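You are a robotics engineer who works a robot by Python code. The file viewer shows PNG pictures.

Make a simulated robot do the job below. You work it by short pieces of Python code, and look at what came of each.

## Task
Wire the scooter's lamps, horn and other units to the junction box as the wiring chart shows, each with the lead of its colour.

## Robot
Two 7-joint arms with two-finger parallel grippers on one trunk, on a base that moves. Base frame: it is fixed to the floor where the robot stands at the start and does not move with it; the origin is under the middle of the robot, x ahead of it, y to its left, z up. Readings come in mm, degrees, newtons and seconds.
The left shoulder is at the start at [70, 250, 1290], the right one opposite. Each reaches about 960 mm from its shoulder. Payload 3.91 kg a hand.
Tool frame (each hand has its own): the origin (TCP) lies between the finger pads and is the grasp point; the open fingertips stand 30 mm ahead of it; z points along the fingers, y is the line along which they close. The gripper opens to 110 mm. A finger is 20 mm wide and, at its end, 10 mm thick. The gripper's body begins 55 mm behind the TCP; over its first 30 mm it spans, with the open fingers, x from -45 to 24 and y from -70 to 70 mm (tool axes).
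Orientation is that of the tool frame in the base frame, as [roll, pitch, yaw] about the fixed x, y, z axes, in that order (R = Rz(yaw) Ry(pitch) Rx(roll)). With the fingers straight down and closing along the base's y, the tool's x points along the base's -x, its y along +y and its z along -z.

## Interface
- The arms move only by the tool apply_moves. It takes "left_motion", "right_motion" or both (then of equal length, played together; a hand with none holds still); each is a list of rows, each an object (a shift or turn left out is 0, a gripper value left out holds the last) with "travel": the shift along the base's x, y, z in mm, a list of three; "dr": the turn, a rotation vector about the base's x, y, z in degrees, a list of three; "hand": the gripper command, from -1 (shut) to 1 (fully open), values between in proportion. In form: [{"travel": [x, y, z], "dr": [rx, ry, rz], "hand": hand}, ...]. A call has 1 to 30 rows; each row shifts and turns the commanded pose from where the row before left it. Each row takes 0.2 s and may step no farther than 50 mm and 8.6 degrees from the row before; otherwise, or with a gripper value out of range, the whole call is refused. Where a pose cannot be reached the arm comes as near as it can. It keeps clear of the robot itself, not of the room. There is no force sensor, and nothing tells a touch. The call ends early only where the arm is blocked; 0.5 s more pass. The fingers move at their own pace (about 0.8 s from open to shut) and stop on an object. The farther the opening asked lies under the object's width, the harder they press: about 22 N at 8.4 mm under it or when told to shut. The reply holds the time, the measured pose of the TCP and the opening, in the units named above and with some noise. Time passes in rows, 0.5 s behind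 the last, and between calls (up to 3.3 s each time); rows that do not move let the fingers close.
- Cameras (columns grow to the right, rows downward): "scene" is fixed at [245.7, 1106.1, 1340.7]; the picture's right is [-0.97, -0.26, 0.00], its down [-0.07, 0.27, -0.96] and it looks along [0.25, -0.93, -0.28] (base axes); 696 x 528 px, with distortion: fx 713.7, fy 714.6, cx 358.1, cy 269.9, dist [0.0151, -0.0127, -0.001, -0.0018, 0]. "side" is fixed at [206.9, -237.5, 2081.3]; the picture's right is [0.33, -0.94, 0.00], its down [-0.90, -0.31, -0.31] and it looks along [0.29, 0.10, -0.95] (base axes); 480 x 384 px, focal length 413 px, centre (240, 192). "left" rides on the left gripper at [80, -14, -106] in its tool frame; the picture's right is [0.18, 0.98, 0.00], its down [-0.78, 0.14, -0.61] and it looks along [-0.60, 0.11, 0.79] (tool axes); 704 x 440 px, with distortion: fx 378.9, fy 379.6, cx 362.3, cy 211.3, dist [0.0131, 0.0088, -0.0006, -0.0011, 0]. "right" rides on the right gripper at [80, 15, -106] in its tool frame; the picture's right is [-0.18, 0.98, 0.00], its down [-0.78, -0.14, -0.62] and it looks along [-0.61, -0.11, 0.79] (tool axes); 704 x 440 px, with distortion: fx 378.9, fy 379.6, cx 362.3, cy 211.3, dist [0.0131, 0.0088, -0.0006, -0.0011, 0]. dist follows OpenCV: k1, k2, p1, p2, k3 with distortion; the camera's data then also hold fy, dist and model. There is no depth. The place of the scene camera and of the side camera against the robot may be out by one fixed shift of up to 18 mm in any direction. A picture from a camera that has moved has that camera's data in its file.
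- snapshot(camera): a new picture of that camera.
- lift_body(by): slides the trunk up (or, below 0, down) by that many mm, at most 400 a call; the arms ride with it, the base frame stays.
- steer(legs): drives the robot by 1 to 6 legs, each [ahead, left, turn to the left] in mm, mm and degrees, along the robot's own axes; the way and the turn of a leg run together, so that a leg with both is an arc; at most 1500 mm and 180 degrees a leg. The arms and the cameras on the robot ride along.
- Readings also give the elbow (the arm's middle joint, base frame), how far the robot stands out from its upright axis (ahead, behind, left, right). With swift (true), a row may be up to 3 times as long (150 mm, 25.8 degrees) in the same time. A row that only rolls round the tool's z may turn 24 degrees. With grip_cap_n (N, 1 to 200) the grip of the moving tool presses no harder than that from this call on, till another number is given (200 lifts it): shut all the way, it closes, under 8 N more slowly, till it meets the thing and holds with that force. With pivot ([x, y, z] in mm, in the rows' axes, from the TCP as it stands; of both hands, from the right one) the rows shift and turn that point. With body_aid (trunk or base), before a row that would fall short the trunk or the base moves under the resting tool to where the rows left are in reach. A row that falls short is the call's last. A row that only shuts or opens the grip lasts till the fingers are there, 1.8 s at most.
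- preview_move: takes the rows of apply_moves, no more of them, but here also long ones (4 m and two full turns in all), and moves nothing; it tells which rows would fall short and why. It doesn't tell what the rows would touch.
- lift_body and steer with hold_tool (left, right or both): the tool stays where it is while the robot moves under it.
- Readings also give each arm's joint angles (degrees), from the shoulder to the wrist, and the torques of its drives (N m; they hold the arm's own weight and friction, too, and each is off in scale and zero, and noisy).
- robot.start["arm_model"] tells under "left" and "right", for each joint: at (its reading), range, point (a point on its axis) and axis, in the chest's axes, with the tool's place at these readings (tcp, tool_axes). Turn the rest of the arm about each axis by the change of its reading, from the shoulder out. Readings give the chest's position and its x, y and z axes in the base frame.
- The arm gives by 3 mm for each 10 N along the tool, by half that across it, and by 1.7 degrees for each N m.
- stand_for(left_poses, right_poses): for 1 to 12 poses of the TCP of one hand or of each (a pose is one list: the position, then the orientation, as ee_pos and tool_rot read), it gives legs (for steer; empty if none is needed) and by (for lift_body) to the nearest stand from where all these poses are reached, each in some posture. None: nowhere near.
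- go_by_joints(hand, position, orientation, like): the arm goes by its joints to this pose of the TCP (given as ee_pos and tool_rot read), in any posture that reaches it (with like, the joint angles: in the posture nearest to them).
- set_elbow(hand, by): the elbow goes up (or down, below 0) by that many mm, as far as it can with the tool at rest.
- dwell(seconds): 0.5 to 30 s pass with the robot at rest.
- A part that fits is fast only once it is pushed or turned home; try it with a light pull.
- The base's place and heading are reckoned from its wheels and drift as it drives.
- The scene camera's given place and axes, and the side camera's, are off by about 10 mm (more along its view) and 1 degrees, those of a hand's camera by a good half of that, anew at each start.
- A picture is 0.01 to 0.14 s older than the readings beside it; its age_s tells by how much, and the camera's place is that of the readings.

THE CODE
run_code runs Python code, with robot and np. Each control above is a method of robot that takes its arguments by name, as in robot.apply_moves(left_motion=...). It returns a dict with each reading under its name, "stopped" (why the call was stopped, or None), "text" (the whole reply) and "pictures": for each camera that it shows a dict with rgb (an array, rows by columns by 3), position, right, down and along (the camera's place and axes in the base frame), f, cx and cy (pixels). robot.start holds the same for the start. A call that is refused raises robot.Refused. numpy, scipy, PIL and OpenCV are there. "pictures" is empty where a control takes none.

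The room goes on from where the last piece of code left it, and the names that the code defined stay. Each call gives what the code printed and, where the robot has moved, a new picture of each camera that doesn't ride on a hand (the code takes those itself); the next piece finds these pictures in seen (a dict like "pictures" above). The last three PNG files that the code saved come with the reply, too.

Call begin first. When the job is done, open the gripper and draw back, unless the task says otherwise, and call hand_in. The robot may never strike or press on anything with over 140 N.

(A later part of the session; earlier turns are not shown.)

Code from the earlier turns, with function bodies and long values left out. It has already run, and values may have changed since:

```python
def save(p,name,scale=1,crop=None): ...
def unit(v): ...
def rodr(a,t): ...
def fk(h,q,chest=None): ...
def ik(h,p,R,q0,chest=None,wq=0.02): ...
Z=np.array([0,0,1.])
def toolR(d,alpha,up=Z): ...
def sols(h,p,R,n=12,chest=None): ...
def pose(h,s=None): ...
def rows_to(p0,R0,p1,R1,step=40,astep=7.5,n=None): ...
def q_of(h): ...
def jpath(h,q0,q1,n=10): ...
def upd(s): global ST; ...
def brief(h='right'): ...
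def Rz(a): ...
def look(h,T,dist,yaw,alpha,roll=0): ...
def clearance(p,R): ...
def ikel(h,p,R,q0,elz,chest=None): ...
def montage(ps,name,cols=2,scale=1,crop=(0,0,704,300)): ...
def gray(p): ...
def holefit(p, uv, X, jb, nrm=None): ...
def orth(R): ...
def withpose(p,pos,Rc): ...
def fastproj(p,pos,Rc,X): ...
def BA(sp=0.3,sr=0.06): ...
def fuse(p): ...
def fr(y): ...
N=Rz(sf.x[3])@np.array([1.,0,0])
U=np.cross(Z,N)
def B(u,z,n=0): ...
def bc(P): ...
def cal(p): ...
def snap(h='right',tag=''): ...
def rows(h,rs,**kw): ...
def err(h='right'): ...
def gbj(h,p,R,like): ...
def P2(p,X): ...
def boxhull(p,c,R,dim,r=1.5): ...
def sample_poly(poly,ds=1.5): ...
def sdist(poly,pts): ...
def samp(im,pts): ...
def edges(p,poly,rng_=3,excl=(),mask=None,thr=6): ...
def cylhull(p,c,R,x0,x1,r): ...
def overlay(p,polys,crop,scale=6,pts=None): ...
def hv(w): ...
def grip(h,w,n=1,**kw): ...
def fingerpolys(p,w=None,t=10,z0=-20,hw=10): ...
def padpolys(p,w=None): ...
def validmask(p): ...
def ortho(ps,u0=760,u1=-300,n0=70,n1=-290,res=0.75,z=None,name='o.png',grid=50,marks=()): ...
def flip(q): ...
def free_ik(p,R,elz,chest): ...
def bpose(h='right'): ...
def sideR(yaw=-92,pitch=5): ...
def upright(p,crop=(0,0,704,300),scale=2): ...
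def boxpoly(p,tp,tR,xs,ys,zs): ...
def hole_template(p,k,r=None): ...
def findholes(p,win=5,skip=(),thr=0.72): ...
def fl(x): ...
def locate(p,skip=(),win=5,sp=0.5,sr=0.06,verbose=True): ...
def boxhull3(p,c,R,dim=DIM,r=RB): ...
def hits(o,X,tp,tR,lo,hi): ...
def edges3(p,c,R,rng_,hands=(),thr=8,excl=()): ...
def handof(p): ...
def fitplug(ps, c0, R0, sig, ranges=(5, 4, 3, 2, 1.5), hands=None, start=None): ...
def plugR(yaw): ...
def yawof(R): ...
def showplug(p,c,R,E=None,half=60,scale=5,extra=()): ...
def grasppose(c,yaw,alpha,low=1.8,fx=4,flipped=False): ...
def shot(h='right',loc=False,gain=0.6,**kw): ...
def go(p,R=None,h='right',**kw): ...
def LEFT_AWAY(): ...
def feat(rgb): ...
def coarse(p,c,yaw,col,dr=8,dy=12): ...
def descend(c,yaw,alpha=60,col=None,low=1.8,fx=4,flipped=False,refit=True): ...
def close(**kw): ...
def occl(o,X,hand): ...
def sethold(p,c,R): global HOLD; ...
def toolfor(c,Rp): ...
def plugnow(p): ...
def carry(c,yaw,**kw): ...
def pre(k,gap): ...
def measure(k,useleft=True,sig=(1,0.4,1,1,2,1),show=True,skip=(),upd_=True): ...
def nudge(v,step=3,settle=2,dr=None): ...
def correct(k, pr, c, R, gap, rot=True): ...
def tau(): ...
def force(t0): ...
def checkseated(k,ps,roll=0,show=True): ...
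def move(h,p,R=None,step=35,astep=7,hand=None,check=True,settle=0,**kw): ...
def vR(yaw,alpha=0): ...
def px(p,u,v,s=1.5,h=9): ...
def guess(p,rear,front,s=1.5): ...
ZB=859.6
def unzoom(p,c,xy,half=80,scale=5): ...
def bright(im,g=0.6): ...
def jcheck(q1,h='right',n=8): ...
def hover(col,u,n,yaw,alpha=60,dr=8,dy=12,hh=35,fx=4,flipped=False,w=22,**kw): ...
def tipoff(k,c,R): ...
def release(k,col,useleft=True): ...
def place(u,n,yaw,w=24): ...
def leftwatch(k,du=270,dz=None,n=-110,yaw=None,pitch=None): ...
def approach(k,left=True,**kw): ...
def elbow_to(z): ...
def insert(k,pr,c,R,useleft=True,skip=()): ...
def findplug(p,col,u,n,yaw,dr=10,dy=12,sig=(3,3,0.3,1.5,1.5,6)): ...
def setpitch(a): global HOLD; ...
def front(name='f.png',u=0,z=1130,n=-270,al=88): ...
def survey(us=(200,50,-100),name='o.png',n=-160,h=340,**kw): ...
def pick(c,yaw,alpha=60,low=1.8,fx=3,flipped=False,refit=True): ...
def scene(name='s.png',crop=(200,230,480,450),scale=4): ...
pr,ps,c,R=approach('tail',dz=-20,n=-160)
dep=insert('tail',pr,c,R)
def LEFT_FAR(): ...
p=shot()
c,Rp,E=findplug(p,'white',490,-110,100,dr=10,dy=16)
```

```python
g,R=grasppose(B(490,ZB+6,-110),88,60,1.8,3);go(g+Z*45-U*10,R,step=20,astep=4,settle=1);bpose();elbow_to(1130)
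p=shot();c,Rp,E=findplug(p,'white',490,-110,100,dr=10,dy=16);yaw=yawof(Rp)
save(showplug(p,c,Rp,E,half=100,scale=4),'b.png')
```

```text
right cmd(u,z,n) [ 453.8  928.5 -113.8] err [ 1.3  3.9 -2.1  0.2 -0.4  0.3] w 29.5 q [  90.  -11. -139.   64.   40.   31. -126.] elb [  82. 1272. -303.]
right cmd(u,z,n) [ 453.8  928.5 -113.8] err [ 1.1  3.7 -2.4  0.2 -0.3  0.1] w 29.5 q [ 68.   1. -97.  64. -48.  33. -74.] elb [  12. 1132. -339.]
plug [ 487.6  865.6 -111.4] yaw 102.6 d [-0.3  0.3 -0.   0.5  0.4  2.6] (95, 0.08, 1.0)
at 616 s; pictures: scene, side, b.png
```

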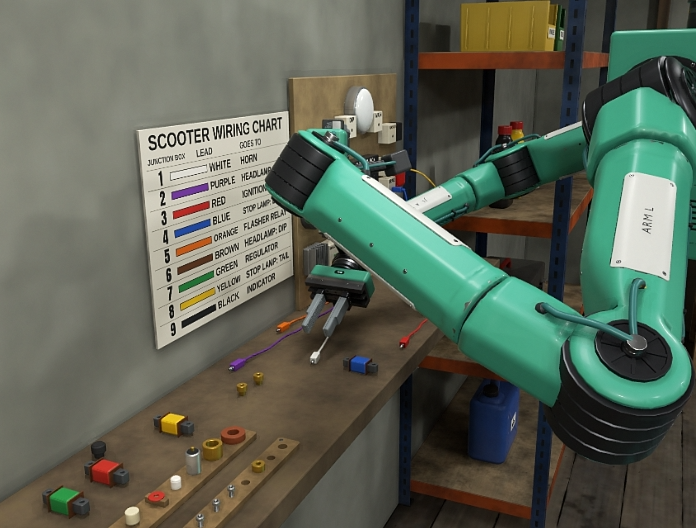

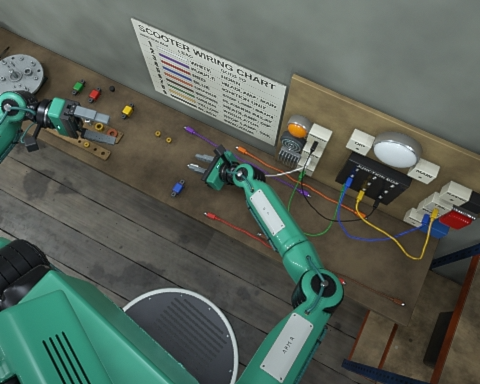

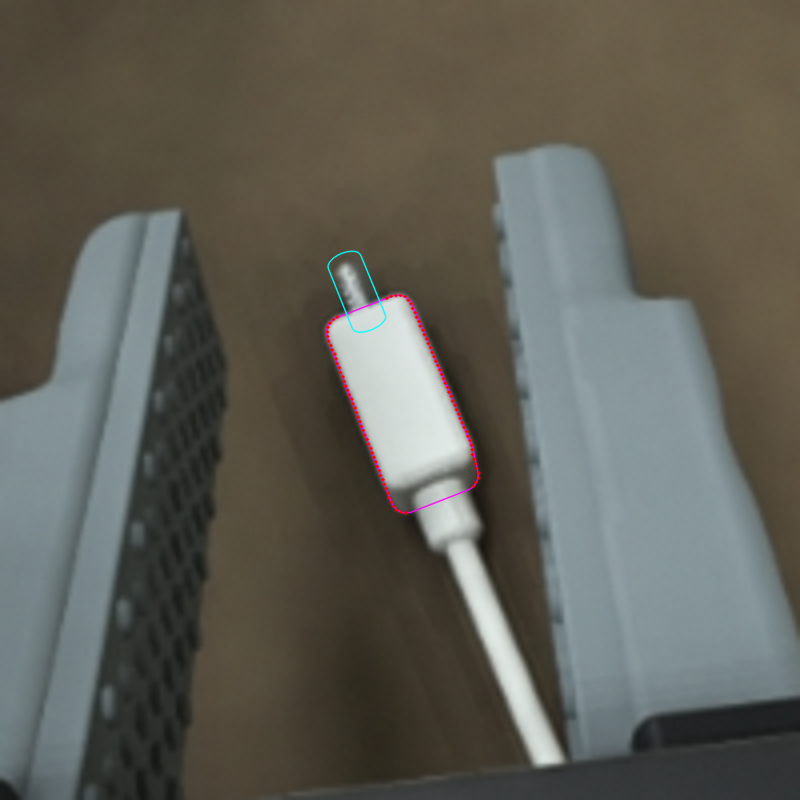

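```python
c,yaw=pick(c,90,refit=False,fx=3.5)
carry(c+Z*30-U*8,90,step=12)
carry(B(390,950,-160),55,step=20,astep=4);bpose()
carry(B(290,1060,-200),15,step=20,astep=4);bpose();elbow_to(1100)
carry(B(170,1140,-210),0,step=22,astep=5);bpose()
carry(B(55,1135,-170),0,step=22);bpose();elbow_to(1090)
carry(B(48,1110,-90),0,step=15);LEFT_AWAY()
pr,ps,c,R=approach('1',dz=-10,n=-100)
```

```text
at grasp: off [0.3 0.5 0.4]
width 11.4
in hand [ 1.7 -0.7  0.3  0.6 -0.2  0.1] (61, 0.16, 0.89)
hold [-6.1   0.49 30.11] pitch 60.1
right cmd(u,z,n) [ 367.7  969.8 -176.2] err [ 1.5  4.8  2.3 -0.1 -0.4  0.2] w 11.3 q [  99.    4. -136.  104.  -27.  -29.  -46.] elb [ -15. 1336. -317.]
right cmd(u,z,n) [ 280.9 1079.8 -224.9] err [ 1.1  5.4  0.1 -0.4 -0.2  0.2] w 11.3 q [ 111.    8. -128.  128.   18.  -70.  -55.] elb [ -38. 1417. -344.]
right cmd(u,z,n) [ 280.9 1079.8 -224.9] err [ 1.9  4.6 -1.  -0.4 -0.   0.4] w 11.3 q [  59.   22.  -82.  128.    8.  -83. -111.] elb [-119. 1098. -414.]
right cmd(u,z,n) [ 166.9 1159.8 -235.6] err [ 2.9  4.6  0.3 -0.4  0.2  0.1] w 11.3 q [  64.   32.  -71.  138.   17.  -98. -108.] elb [-179. 1141. -434.]
ELBOW NEAR POST [-265.53 1170.8  -534.71]
right cmd(u,z,n) [  51.9 1154.8 -195.6] err [ 2.7  3.3  0.  -0.4  0.2  0.2] w 11.3 q [  62.   51.  -65.  133.   25.  -76. -115.] elb [-266. 1171. -535.]
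right cmd(u,z,n) [  51.9 1154.8 -195.6] err [ 3.   3.3  0.4 -0.4  0.2  0.2] w 11.3 q [  46.   43.  -46.  133.   22.  -82. -129.] elb [-225. 1083. -538.]
right cmd(u,z,n) [  44.9 1111.4  -70.6] err [ 3.8  4.   0.5 -0.3  0.   0.4] w 11.3 q [  49.   34.  -50.  110.   20.  -68. -135.] elb [-187. 1075. -487.]
locate {'1': 0.04, '2': 0.09, '3': 0.05, '5': 0.12} shift [-0.28  0.6  -0.65  0.01  0.02 -0.02]
left cmd(u,z,n) [ 318.  1081.7 -100. ] err [ 0.1 -2.   1.4 -0.   0.1 -0.2] w 109.8 q [  30.   33.  -29.   96.  -62.   55. -158.] elb [ 735. 1001. -370.]
1: tip off u -0.08 z 0.64 n -7.19 | yaw 0.9 pitch 0.3 | d [ 0.4  0.2 -0.4  0.4 -0.3  0.5] (84, 0.2, 0.9) [60, 24] holes [3, 3]
at 643 s; pictures: scene, side, b.png, m.png, a.png
```

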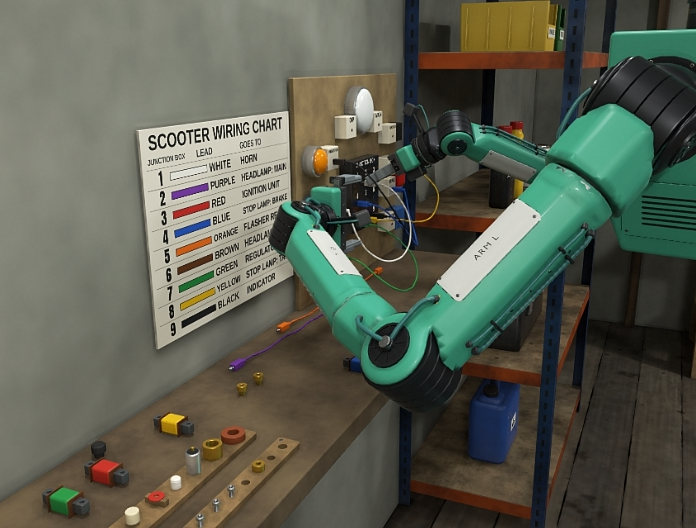

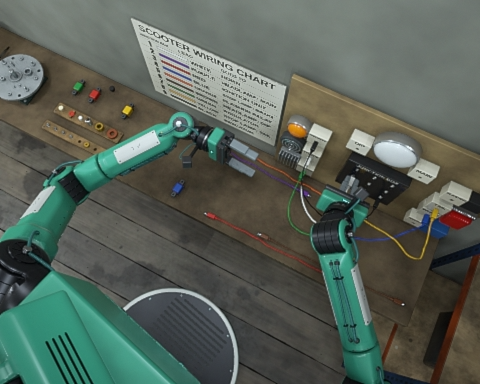

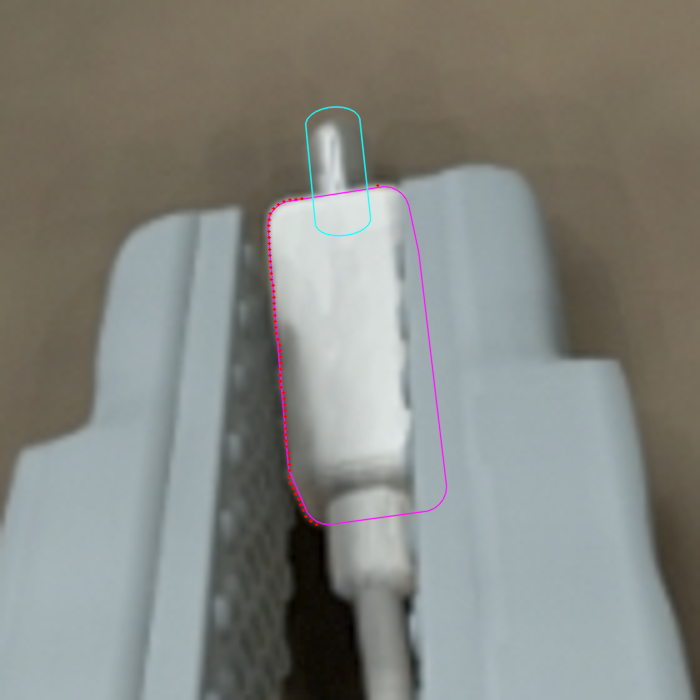

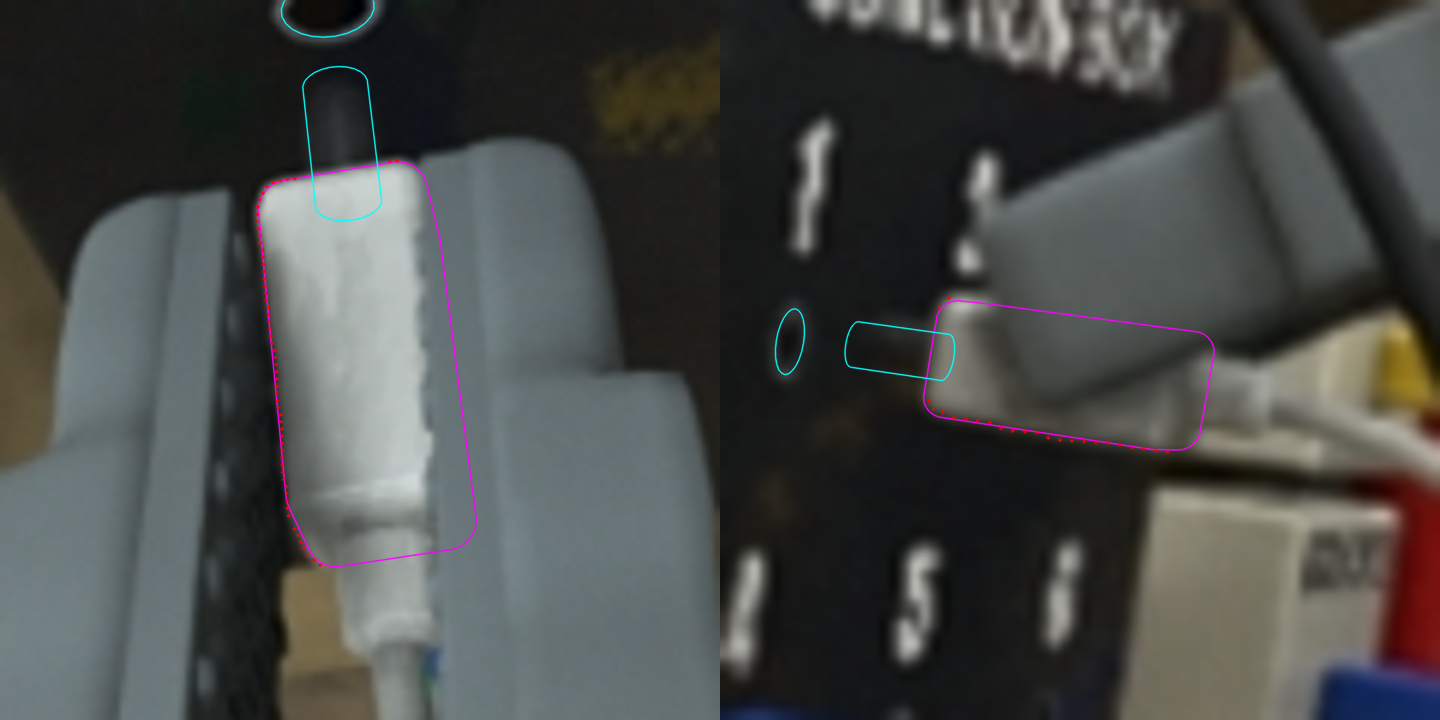

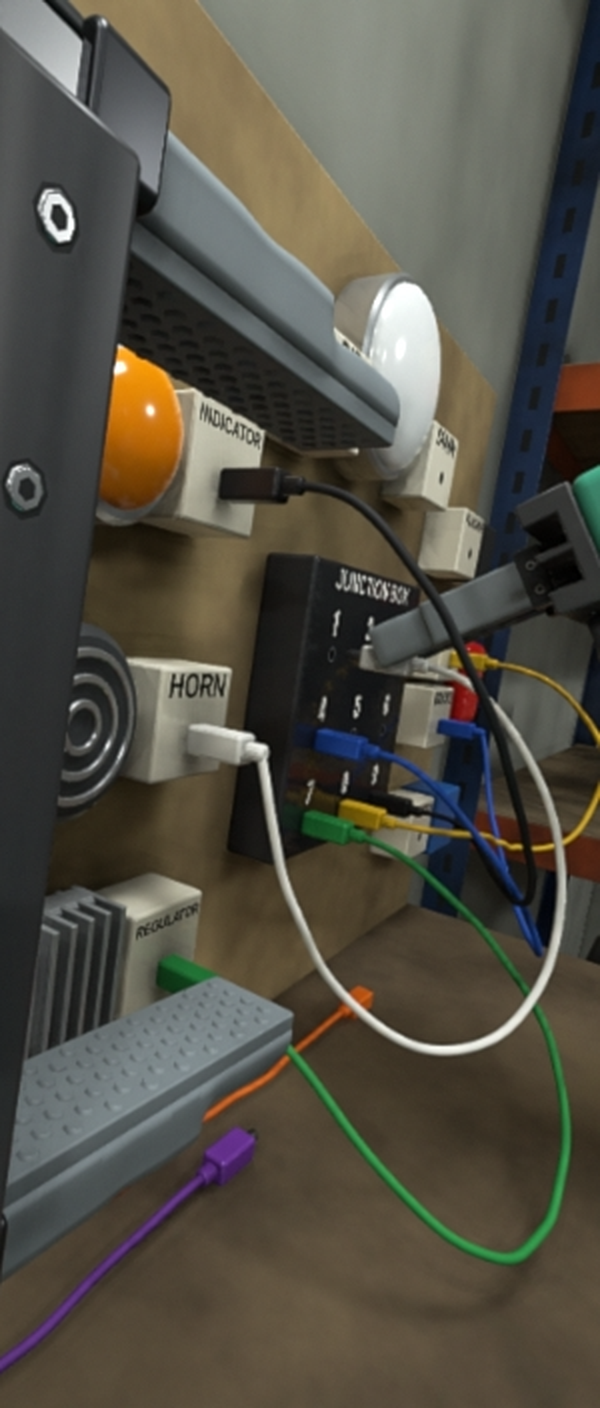

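```python
dep=insert('1',pr,c,R)
if dep>8.8:
    release('1','white')
    move('right',B(60,1160,-230),vR(0,60));LEFT_AWAY();LEFT_FAR()
    move('right',B(320,1060,-220),vR(10,55),hand=1);bpose()
    ps=[]
    for u in(330,480):
        p,R=look('right',B(u,860,-20),290,15,50,0);move('right',p,R,settle=1);ps.append(shot());bpose()
    ortho(ps,u0=700,u1=100,n0=70,n1=-230,res=0.45)
```

```text
hold [-6.24  0.37 30.66] pitch 59.8
1: tip off u 0.88 z 0.56 n -3.63 | yaw 0.8 pitch 0.6 | d [-0.1  0.2  0.1  0.3 -0.3  0.4] (90, 0.21, 0.86) [62, 28] holes [3, 3]
1: tip off u -0.08 z -0.61 n -4.38 | yaw 0.8 pitch 0.5 | d [-0.   0.2  0.   0.3 -0.2  0.5] (85, 0.14, 0.91) [59, 26] holes [3, 3]
1: tip off u 0.35 z 0.44 n -4.47 | yaw 0.8 pitch 0.6 | d [-0.1  0.2  0.2  0.4 -0.3  0.4] (89, 0.18, 0.84) [62, 27] holes [3, 3]
1: tip off u 0.20 z -0.58 n 4.06 | yaw 0.8 pitch 0.4 | d [-0.   0.2  0.   0.3 -0.3  0.4] (88, 0.2, 0.82) [60, 28] holes [2, 2]
   F [-0.2  2.7  1.5]
1: tip off u 0.22 z -0.52 n 10.84 | yaw 0.7 pitch 0.1 | d [ 0.   0.2 -0.2  0.5 -0.4  0.3] (88, 0.25, 0.84) [61, 27] holes [1, 2]
   F [ 0.4  3.6 13.6]
move err right [ 5.4  3.7 -0.3 -0.6  0.1  0.2]
1: tip off u 0.01 z -0.39 n 10.79 | yaw 0.5 pitch 0.8 | d [-0.2  0.2  0.2  0.5 -0.4  0.3] (89, 0.23, 0.87) [62, 27] holes [1, 2]
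   pull F [ 1.1  3.5 -3.5]
1: tip off u 0.20 z -0.50 n 10.81 | yaw 0.6 pitch 0.2 | d [ 0.   0.2 -0.2  0.5 -0.4  0.3] (88, 0.24, 0.88) [61, 27] holes [1, 2]
   F [0.1 4.5 7.3]
1 seat gap -0.12 d [ 0.1 -0.  -0.  -1.5 -1.2  0.3] (144, 0.12, 0.99)
right cmd(u,z,n) [ 320. 1060. -220.] err [ 3.5  4.8  0.7 -0.7 -0.2  0.1] w 110.3 q [  45.   10.  -71.  122.    1.  -93. -123.] elb [ -30. 1009. -435.]
right cmd(u,z,n) [ 298.5  992.7 -106.9] err [ 1.8  6.5 -0.6 -0.5 -0.3  0.2] w 110.3 q [  47.   12.  -67.  101.   13.  -72. -132.] elb [ -45. 1026. -427.]
right cmd(u,z,n) [ 448.5  992.7 -106.9] err [ 2.6  5.5 -1.  -0.5 -0.3  0.2] w 110.3 q [  49.   -7.  -73.   86.    6.  -74. -126.] elb [  85. 1029. -392.]
at 665 s; pictures: scene, side, a.png, m.png, o.png
```

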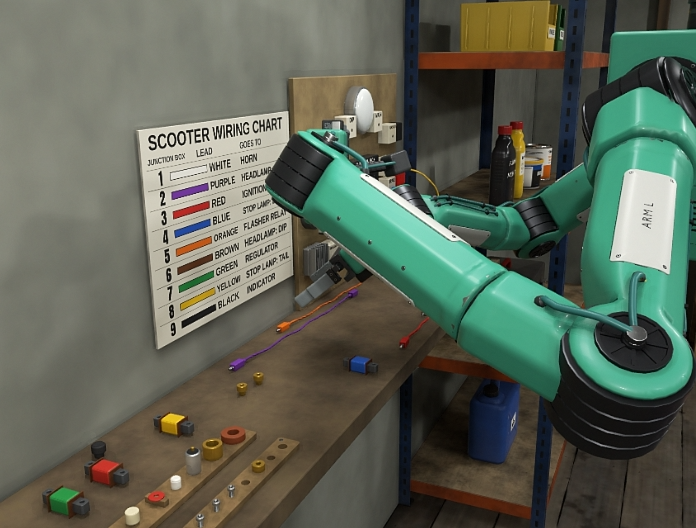

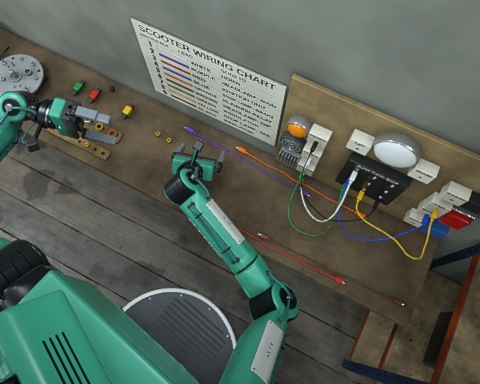

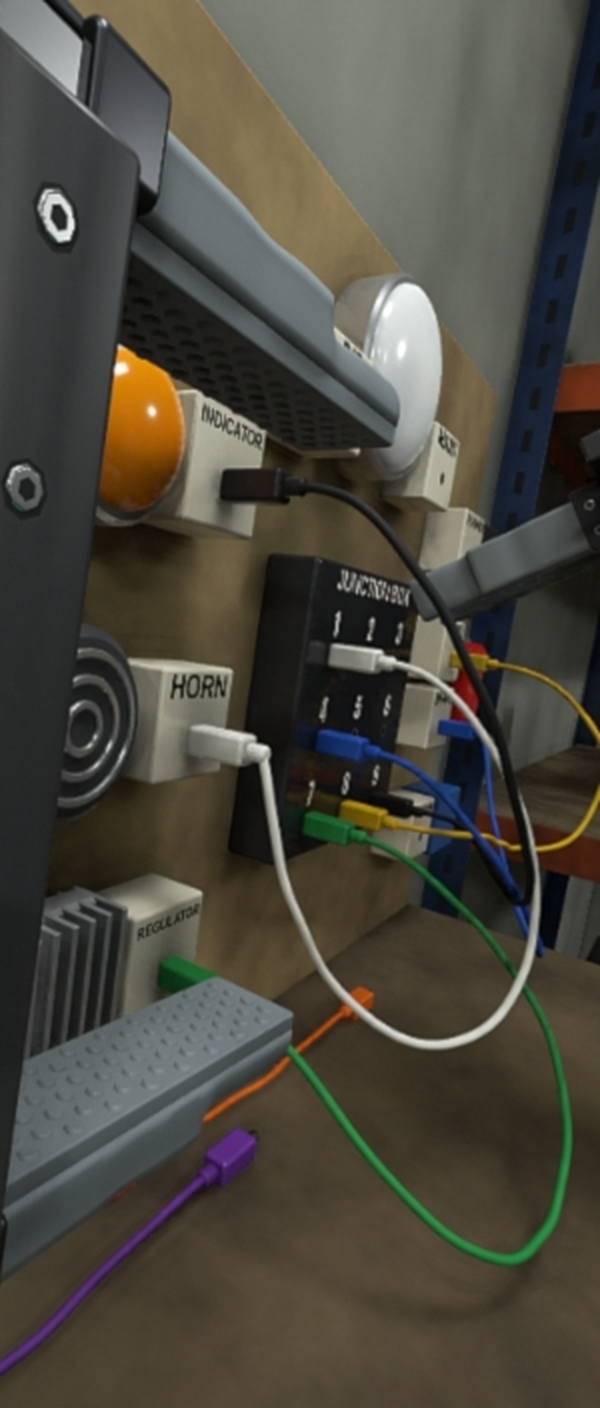

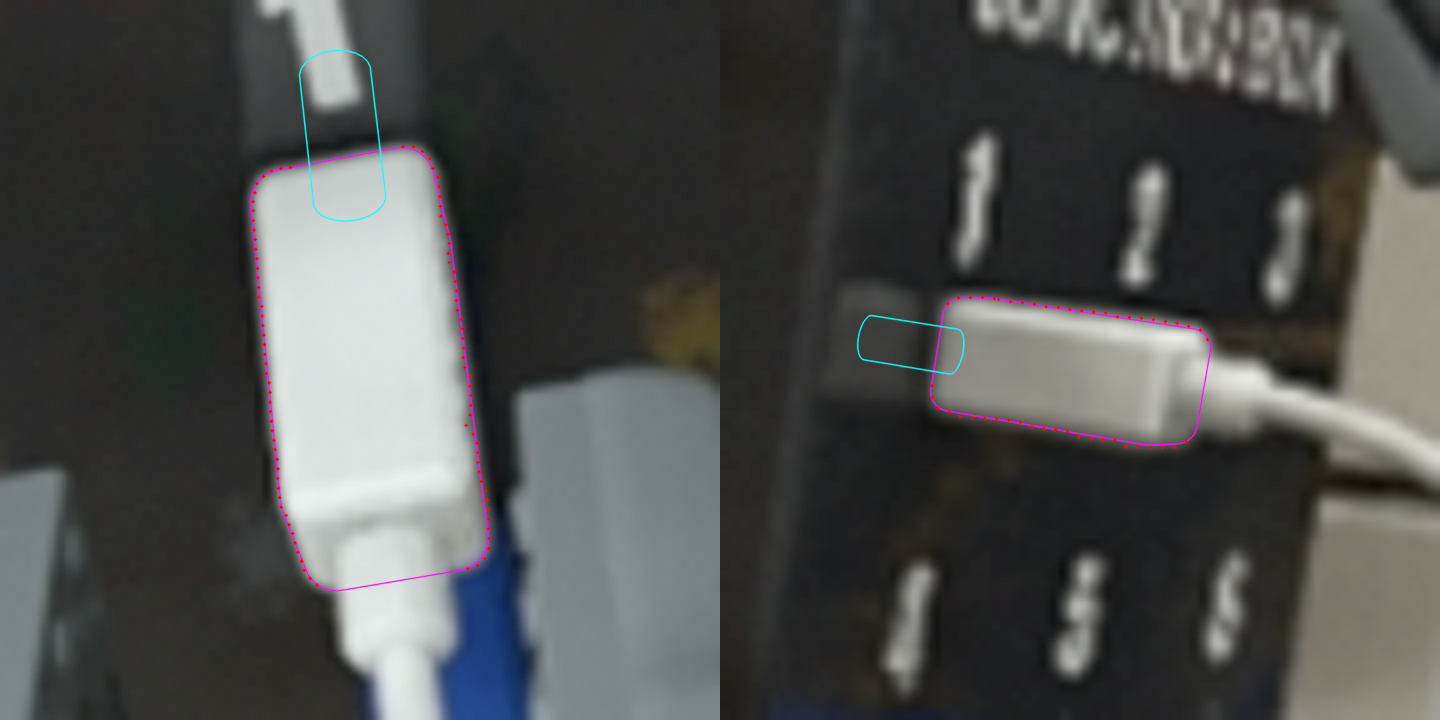

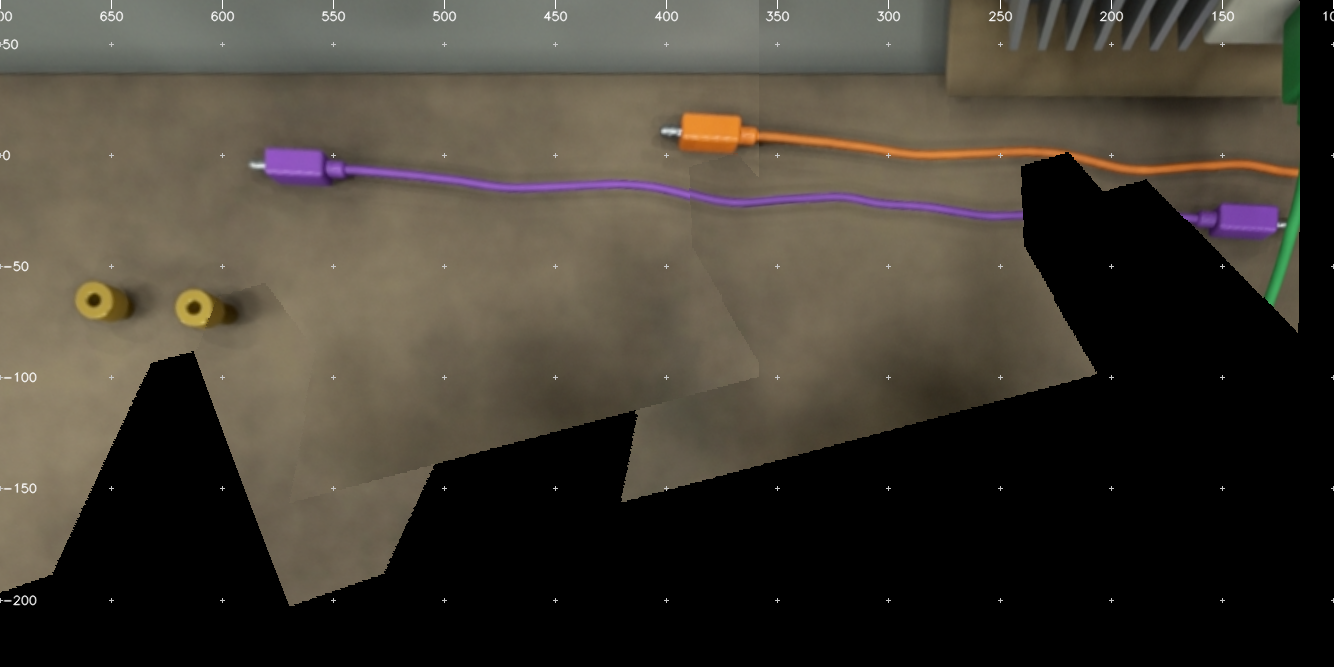

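```python
def rake(u,n0,n1,alpha=50,low=1.2,u1=None):
    k=10*np.cos(np.radians(alpha))
    g,R=grasppose(B(u,ZB+6,n0),0,alpha,low,k);go(g+Z*40-N*10,R,hand=-1,step=25,settle=1);shot()
    go(g+Z*14,R,step=12,settle=1);p=shot();save(p,'a.png',1.5)
    go(g,R,step=5,settle=1);g2,_=grasppose(B(u if u1 is None else u1,ZB+6,n1),0,alpha,low,k);go(g2,R,step=6,settle=1)
    nudge(Z*12+N*4,step=8,settle=0);nudge(Z*40,step=20,settle=0)
move('right',B(350,960,-100),vR(0,50),hand=-1);bpose()
rake(340,-11,-80)
p,R=look('right',B(400,860,-40),300,15,50,0);move('right',p,R,hand=1,settle=1);ps=[shot()]
ortho(ps,u0=700,u1=100,n0=70,n1=-200,res=0.45);bpose()
```

```text
right cmd(u,z,n) [ 350.  960. -100.] err [ 2.8  3.5 -1.4 -0.3  0.   0.2] w 0.1 q [  45.    0.  -70.   91.   -1.  -80. -118.] elb [  34. 1006. -417.]
right cmd(u,z,n) [ 366.6 1001.8 -130.7] err [ 0.1  3.5 -1.  -0.7  0.   0.1] w 110.0 q [  47.    4.  -70.  100.    8.  -78. -129.] elb [   8. 1016. -412.]
at 674 s; pictures: scene, side, a.png, o.png
```

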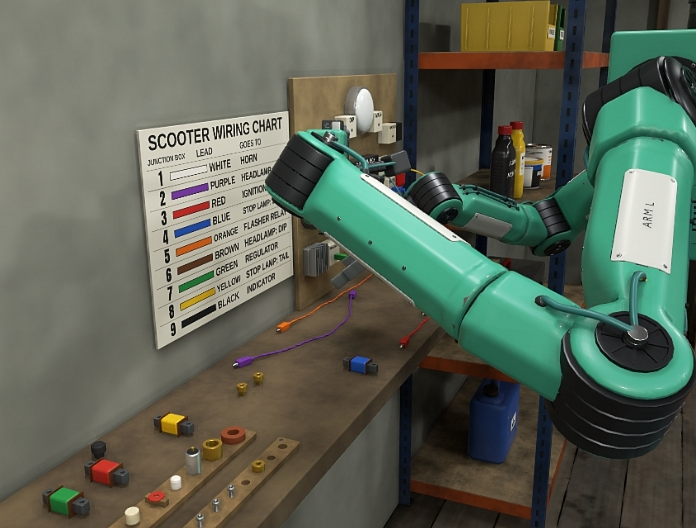

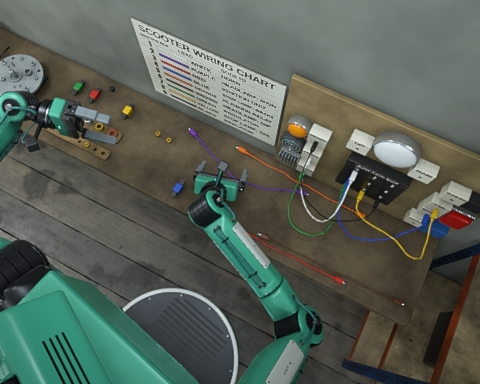

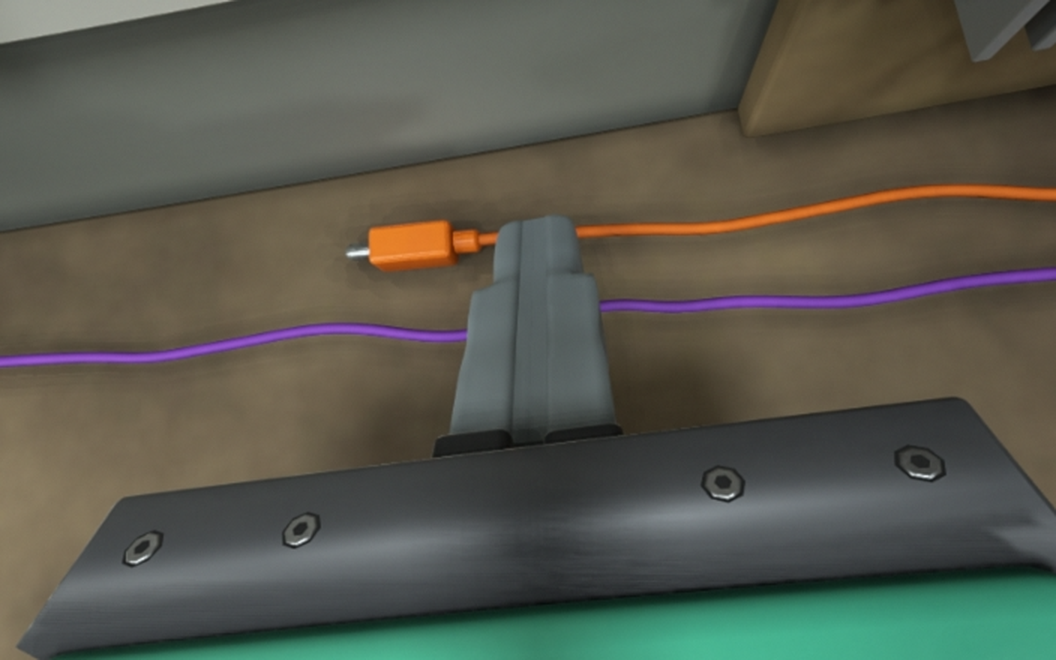

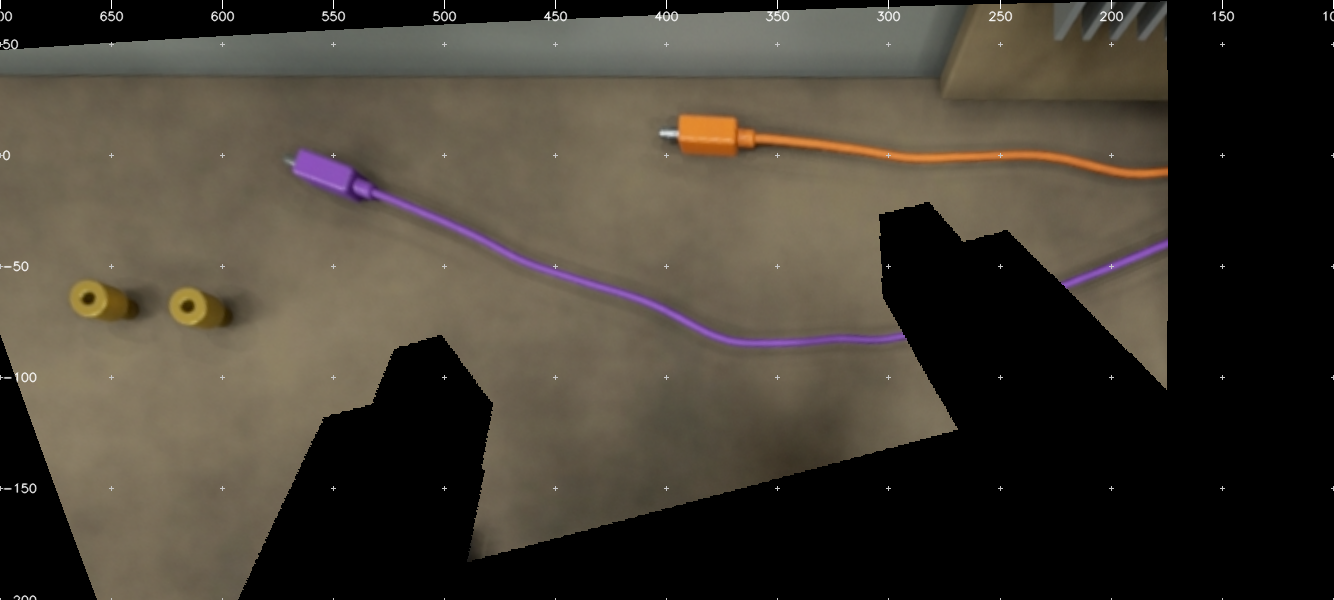

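```python
import inspect
print(bpose())
scene()
```

```text
right cmd(u,z,n) [ 366.6 1001.8 -130.7] err [ 0.1  3.5 -1.  -0.7  0.   0.1] w 110.0 q [  47.    4.  -70.  100.    8.  -78. -129.] elb [   8. 1016. -412.]
None
at 674 s; pictures: s.png
```

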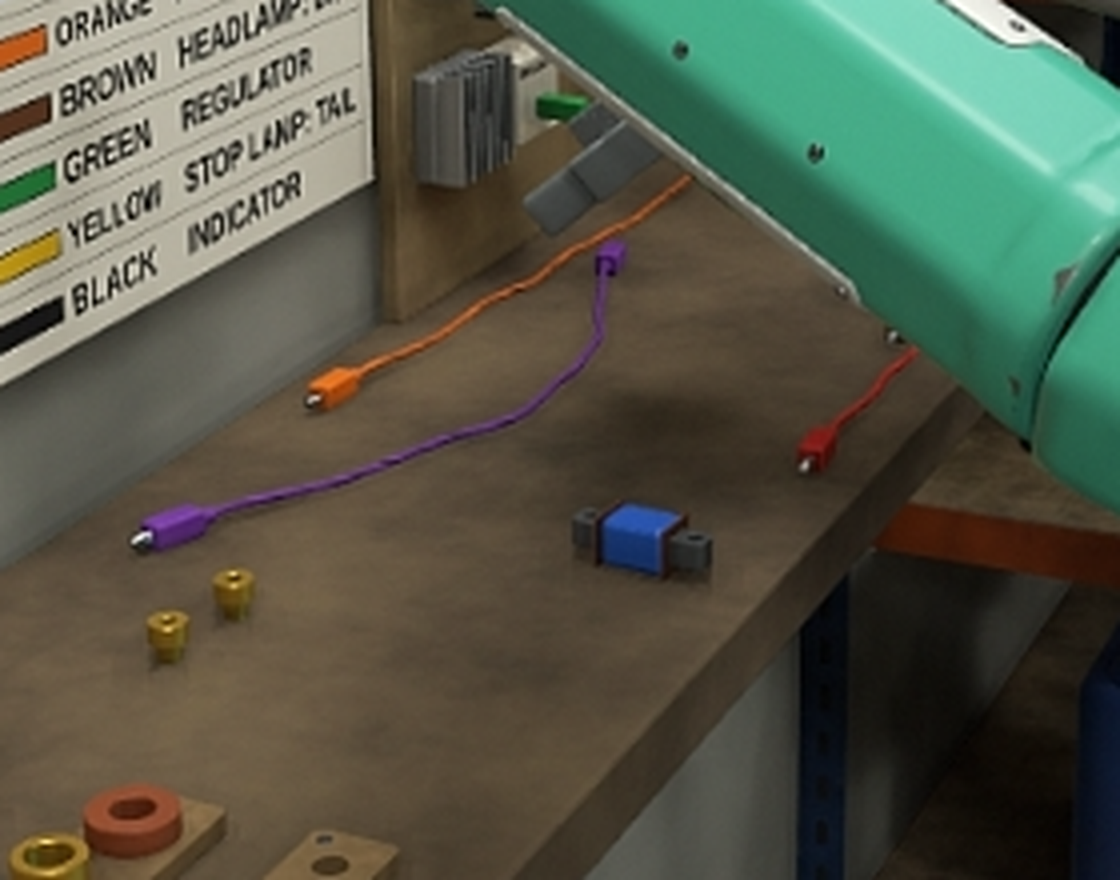

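```python
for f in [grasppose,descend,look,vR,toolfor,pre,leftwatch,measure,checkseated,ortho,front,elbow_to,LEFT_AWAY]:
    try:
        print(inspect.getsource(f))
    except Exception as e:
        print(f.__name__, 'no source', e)
p=shot();ortho([p],u0=150,u1=600,n0=-150,n1=40,res=0.4)
```

```text
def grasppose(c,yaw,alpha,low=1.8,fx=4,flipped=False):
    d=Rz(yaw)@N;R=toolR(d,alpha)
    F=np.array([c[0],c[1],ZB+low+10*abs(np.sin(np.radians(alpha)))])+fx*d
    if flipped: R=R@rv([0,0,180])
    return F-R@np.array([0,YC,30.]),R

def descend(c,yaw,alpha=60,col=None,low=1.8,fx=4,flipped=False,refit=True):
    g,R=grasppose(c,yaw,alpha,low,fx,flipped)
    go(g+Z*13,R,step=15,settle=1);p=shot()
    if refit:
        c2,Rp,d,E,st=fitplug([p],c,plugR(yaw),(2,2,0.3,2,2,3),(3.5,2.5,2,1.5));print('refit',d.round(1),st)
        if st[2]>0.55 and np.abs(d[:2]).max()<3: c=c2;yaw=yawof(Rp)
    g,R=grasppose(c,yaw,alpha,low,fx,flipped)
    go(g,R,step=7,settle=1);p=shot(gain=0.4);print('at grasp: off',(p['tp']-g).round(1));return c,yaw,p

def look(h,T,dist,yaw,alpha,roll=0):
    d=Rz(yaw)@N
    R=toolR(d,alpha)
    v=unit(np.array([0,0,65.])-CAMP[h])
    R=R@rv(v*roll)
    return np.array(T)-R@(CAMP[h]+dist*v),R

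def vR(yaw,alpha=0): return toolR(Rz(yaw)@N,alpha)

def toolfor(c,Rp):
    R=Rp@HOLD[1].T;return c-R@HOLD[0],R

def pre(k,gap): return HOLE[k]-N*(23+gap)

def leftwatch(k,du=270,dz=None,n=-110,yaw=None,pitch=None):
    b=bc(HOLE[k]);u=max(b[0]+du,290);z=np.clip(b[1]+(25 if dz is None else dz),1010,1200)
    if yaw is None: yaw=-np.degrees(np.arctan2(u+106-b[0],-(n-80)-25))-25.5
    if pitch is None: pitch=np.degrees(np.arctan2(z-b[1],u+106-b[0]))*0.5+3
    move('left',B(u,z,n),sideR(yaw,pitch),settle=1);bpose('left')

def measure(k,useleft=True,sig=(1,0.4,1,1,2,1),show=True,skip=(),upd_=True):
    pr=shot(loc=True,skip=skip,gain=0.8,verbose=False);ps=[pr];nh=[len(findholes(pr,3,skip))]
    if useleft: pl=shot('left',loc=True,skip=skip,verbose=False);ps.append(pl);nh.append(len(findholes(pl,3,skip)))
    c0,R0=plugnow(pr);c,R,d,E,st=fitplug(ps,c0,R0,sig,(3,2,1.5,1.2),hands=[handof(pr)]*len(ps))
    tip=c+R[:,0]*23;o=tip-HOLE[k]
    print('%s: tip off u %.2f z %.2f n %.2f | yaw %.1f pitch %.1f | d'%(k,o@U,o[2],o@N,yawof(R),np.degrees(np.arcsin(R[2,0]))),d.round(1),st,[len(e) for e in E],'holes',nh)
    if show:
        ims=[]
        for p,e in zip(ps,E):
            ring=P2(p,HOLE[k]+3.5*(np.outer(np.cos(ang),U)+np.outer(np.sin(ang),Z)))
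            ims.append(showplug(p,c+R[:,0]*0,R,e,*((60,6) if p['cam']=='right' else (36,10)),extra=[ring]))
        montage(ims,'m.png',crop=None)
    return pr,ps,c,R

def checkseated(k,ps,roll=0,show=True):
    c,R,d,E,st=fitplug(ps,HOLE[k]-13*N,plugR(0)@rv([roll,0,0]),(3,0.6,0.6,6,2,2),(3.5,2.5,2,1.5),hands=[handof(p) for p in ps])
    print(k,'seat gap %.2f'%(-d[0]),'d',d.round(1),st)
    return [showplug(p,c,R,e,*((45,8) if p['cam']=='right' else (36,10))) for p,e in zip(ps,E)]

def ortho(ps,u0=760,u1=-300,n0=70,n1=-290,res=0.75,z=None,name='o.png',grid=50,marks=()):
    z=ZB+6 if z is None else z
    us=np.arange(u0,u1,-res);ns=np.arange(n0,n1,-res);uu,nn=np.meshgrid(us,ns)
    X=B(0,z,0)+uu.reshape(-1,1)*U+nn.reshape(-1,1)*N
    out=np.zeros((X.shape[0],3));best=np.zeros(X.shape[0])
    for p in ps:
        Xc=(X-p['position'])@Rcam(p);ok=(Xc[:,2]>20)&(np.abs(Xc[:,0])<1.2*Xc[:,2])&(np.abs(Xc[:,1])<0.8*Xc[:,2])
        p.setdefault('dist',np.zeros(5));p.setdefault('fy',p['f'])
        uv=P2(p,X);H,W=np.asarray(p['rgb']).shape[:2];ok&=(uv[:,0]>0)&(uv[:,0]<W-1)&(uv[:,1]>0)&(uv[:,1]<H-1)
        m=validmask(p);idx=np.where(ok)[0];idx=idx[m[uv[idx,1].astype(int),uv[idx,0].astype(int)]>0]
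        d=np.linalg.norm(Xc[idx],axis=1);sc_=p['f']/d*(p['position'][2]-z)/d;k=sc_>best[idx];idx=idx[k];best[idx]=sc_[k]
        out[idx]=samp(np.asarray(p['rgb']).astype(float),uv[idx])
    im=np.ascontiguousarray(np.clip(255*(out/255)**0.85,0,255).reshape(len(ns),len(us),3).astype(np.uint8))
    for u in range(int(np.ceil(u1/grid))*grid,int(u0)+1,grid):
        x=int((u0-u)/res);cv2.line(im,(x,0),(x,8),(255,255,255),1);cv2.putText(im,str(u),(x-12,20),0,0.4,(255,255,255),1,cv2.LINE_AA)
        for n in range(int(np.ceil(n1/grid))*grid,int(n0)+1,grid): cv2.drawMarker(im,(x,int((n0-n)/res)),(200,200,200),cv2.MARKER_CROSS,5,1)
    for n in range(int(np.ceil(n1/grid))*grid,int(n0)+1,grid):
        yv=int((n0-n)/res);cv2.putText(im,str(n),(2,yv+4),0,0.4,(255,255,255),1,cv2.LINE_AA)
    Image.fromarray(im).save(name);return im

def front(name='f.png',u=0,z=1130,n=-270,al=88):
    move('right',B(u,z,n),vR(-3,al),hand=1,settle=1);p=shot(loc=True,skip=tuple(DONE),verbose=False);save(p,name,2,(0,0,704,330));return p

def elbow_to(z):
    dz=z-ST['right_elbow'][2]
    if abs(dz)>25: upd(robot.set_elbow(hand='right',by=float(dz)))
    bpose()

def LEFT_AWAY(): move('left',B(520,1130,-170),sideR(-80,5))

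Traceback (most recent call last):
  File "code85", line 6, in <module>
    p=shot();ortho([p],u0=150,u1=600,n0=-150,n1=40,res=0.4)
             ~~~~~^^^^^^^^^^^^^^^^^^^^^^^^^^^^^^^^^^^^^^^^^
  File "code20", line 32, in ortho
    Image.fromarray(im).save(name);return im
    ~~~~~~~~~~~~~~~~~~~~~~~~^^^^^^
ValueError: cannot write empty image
at 674 s; pictures: none, as the robot has not moved
```

```python
ortho([p],u0=600,u1=150,n0=40,n1=-150,res=0.4);save(p,'a.png',1.5)
```

```text
at 674 s; pictures: o.png, a.png
```

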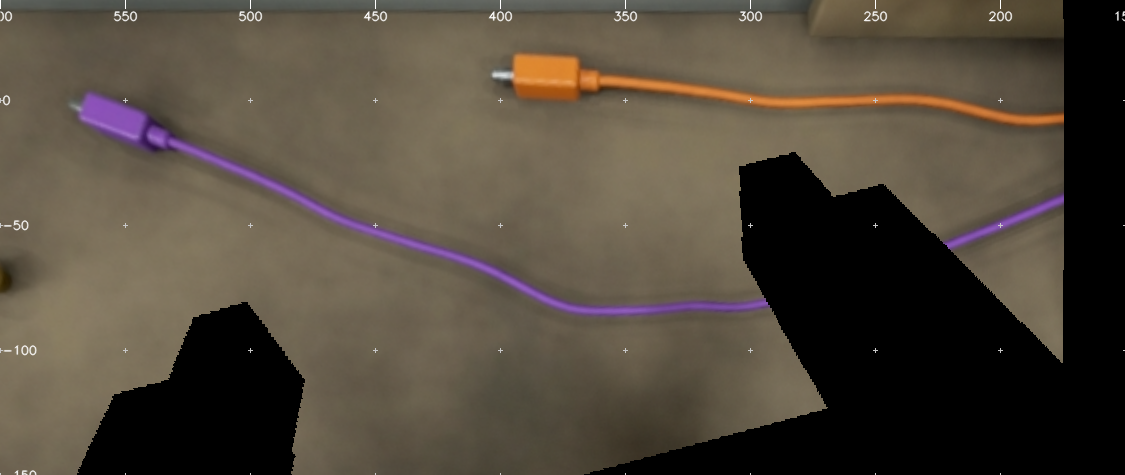

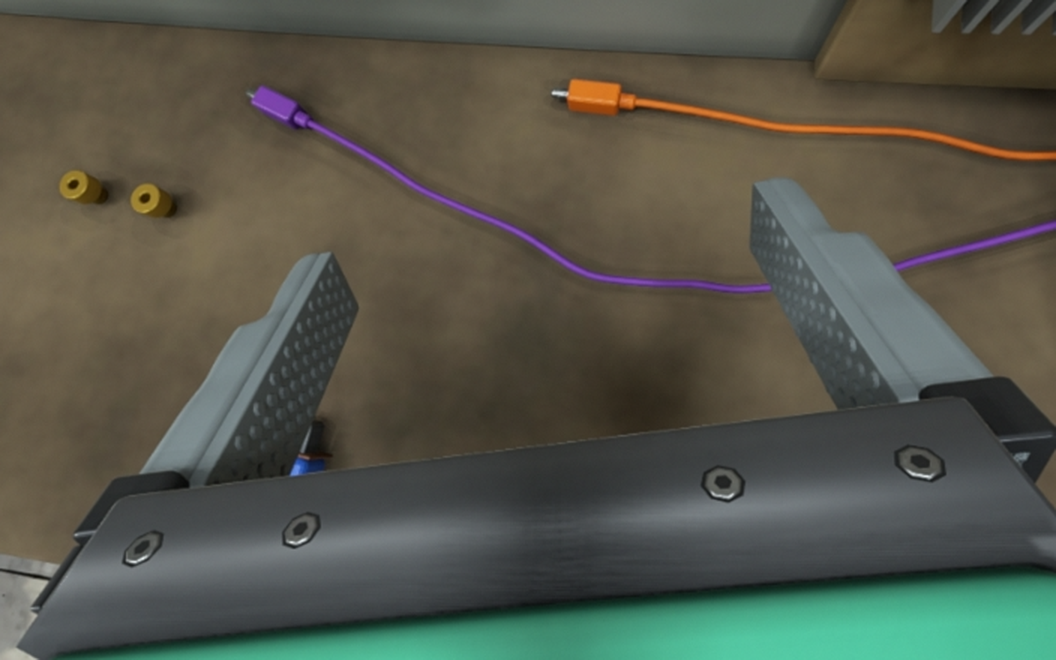

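```python
rake(335,15,-35)
move('right',B(367,1002,-131),vR(15,50),hand=1,settle=1);p=shot();ortho([p],u0=600,u1=150,n0=40,n1=-150,res=0.4)
```

```text
at 683 s; pictures: scene, side, a.png, o.png
```

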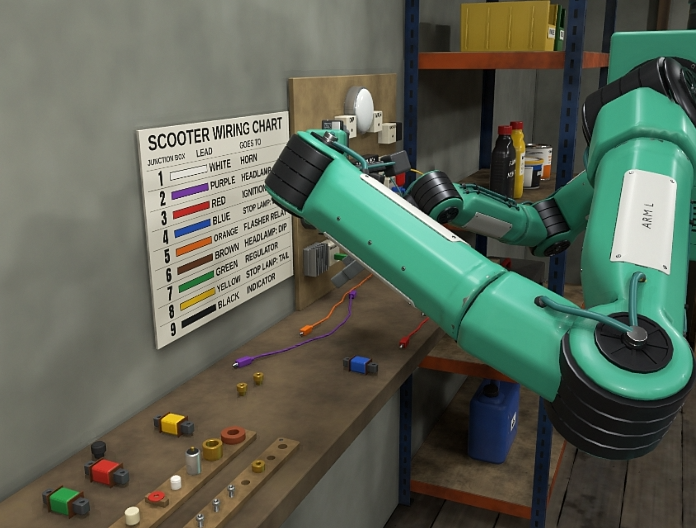

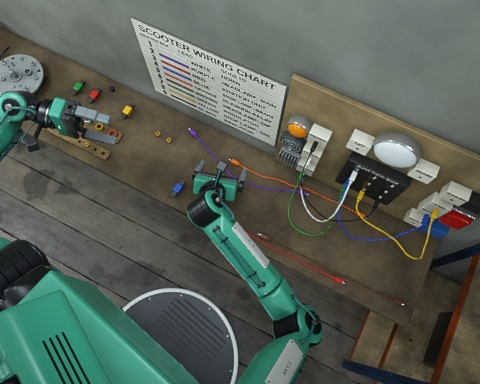

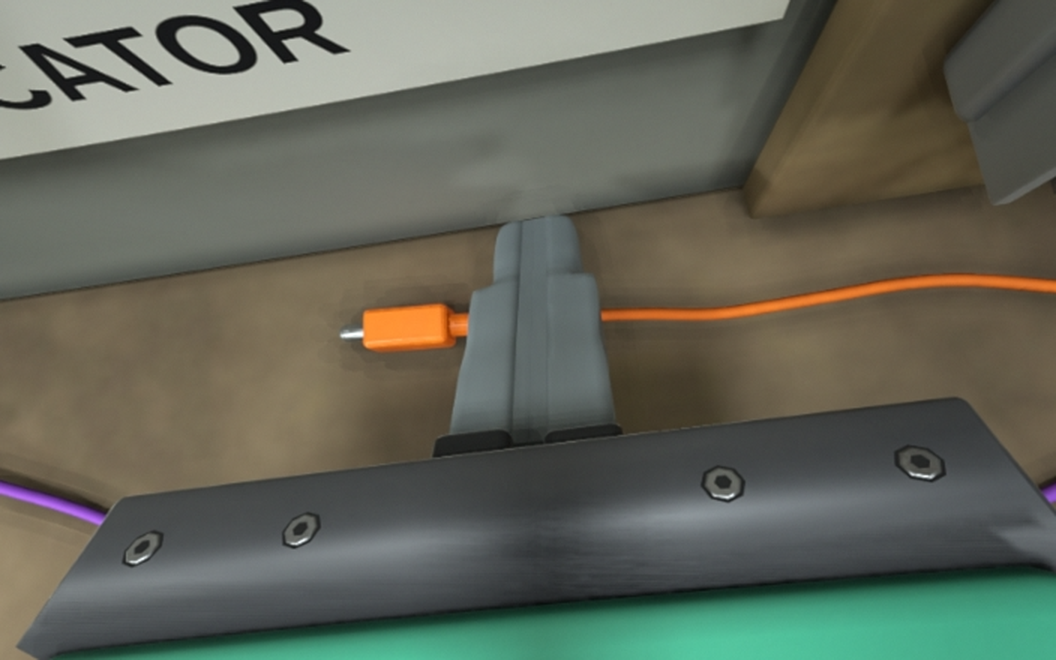

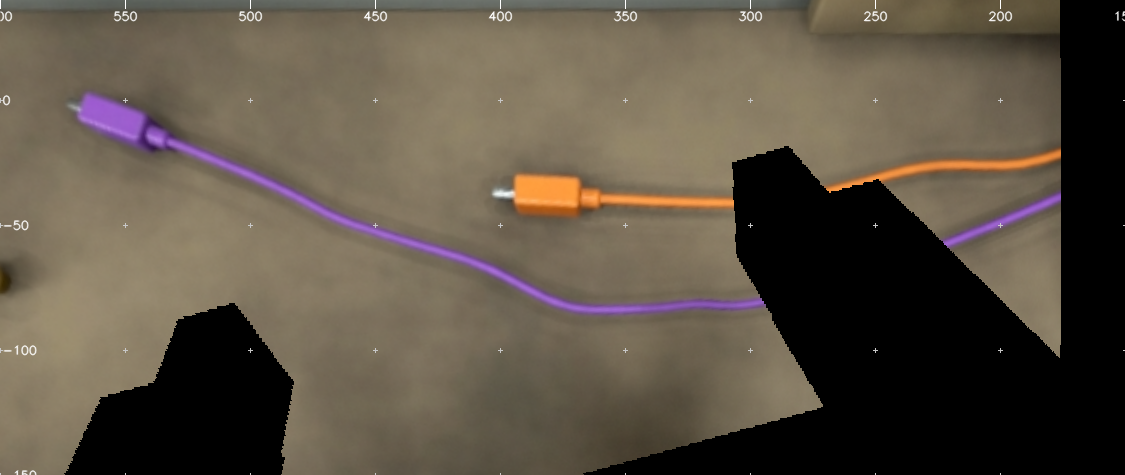

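```python
c,Rp,E=findplug(p,'orange',381,-37,88,8,12);print(bc(c),yawof(Rp))
g,R=grasppose(c,69,35,1.8,0)
go(g+Z*40-N*8,R,hand=hv(32),settle=1);bpose();p=shot(gain=0.7);c,Rp,E=findplug(p,'orange',*bc(c)[[0,2]],yawof(Rp),5,8);print(bc(c),yawof(Rp))
save(bright(showplug(p,c,Rp,E,half=110,scale=4),0.75),'b.png');scene()
```

```text
plug [381.  865.5 -38.2] yaw 86.9 d [-3.  -0.4 -0.1 -1.   0.3 -1.1] (69, 0.15, 0.97)
[381.03 865.52 -38.18] 86.9002270583573
right cmd(u,z,n) [359.7 930.3 -53. ] err [ 1.6  5.   1.7  0.  -0.4  0.5] w 31.4 q [  99.  -10. -142.   67.   -8.   20.  -63.] elb [  75. 1330. -306.]
plug [379.5 865.6 -37.7] yaw 86.6 d [ 2.5 -0.7 -0.   0.2 -0.   3.7] (92, 0.11, 0.91)
[379.45 865.55 -37.72] 86.63557265128688
at 688 s; pictures: scene, side, b.png, s.png
```

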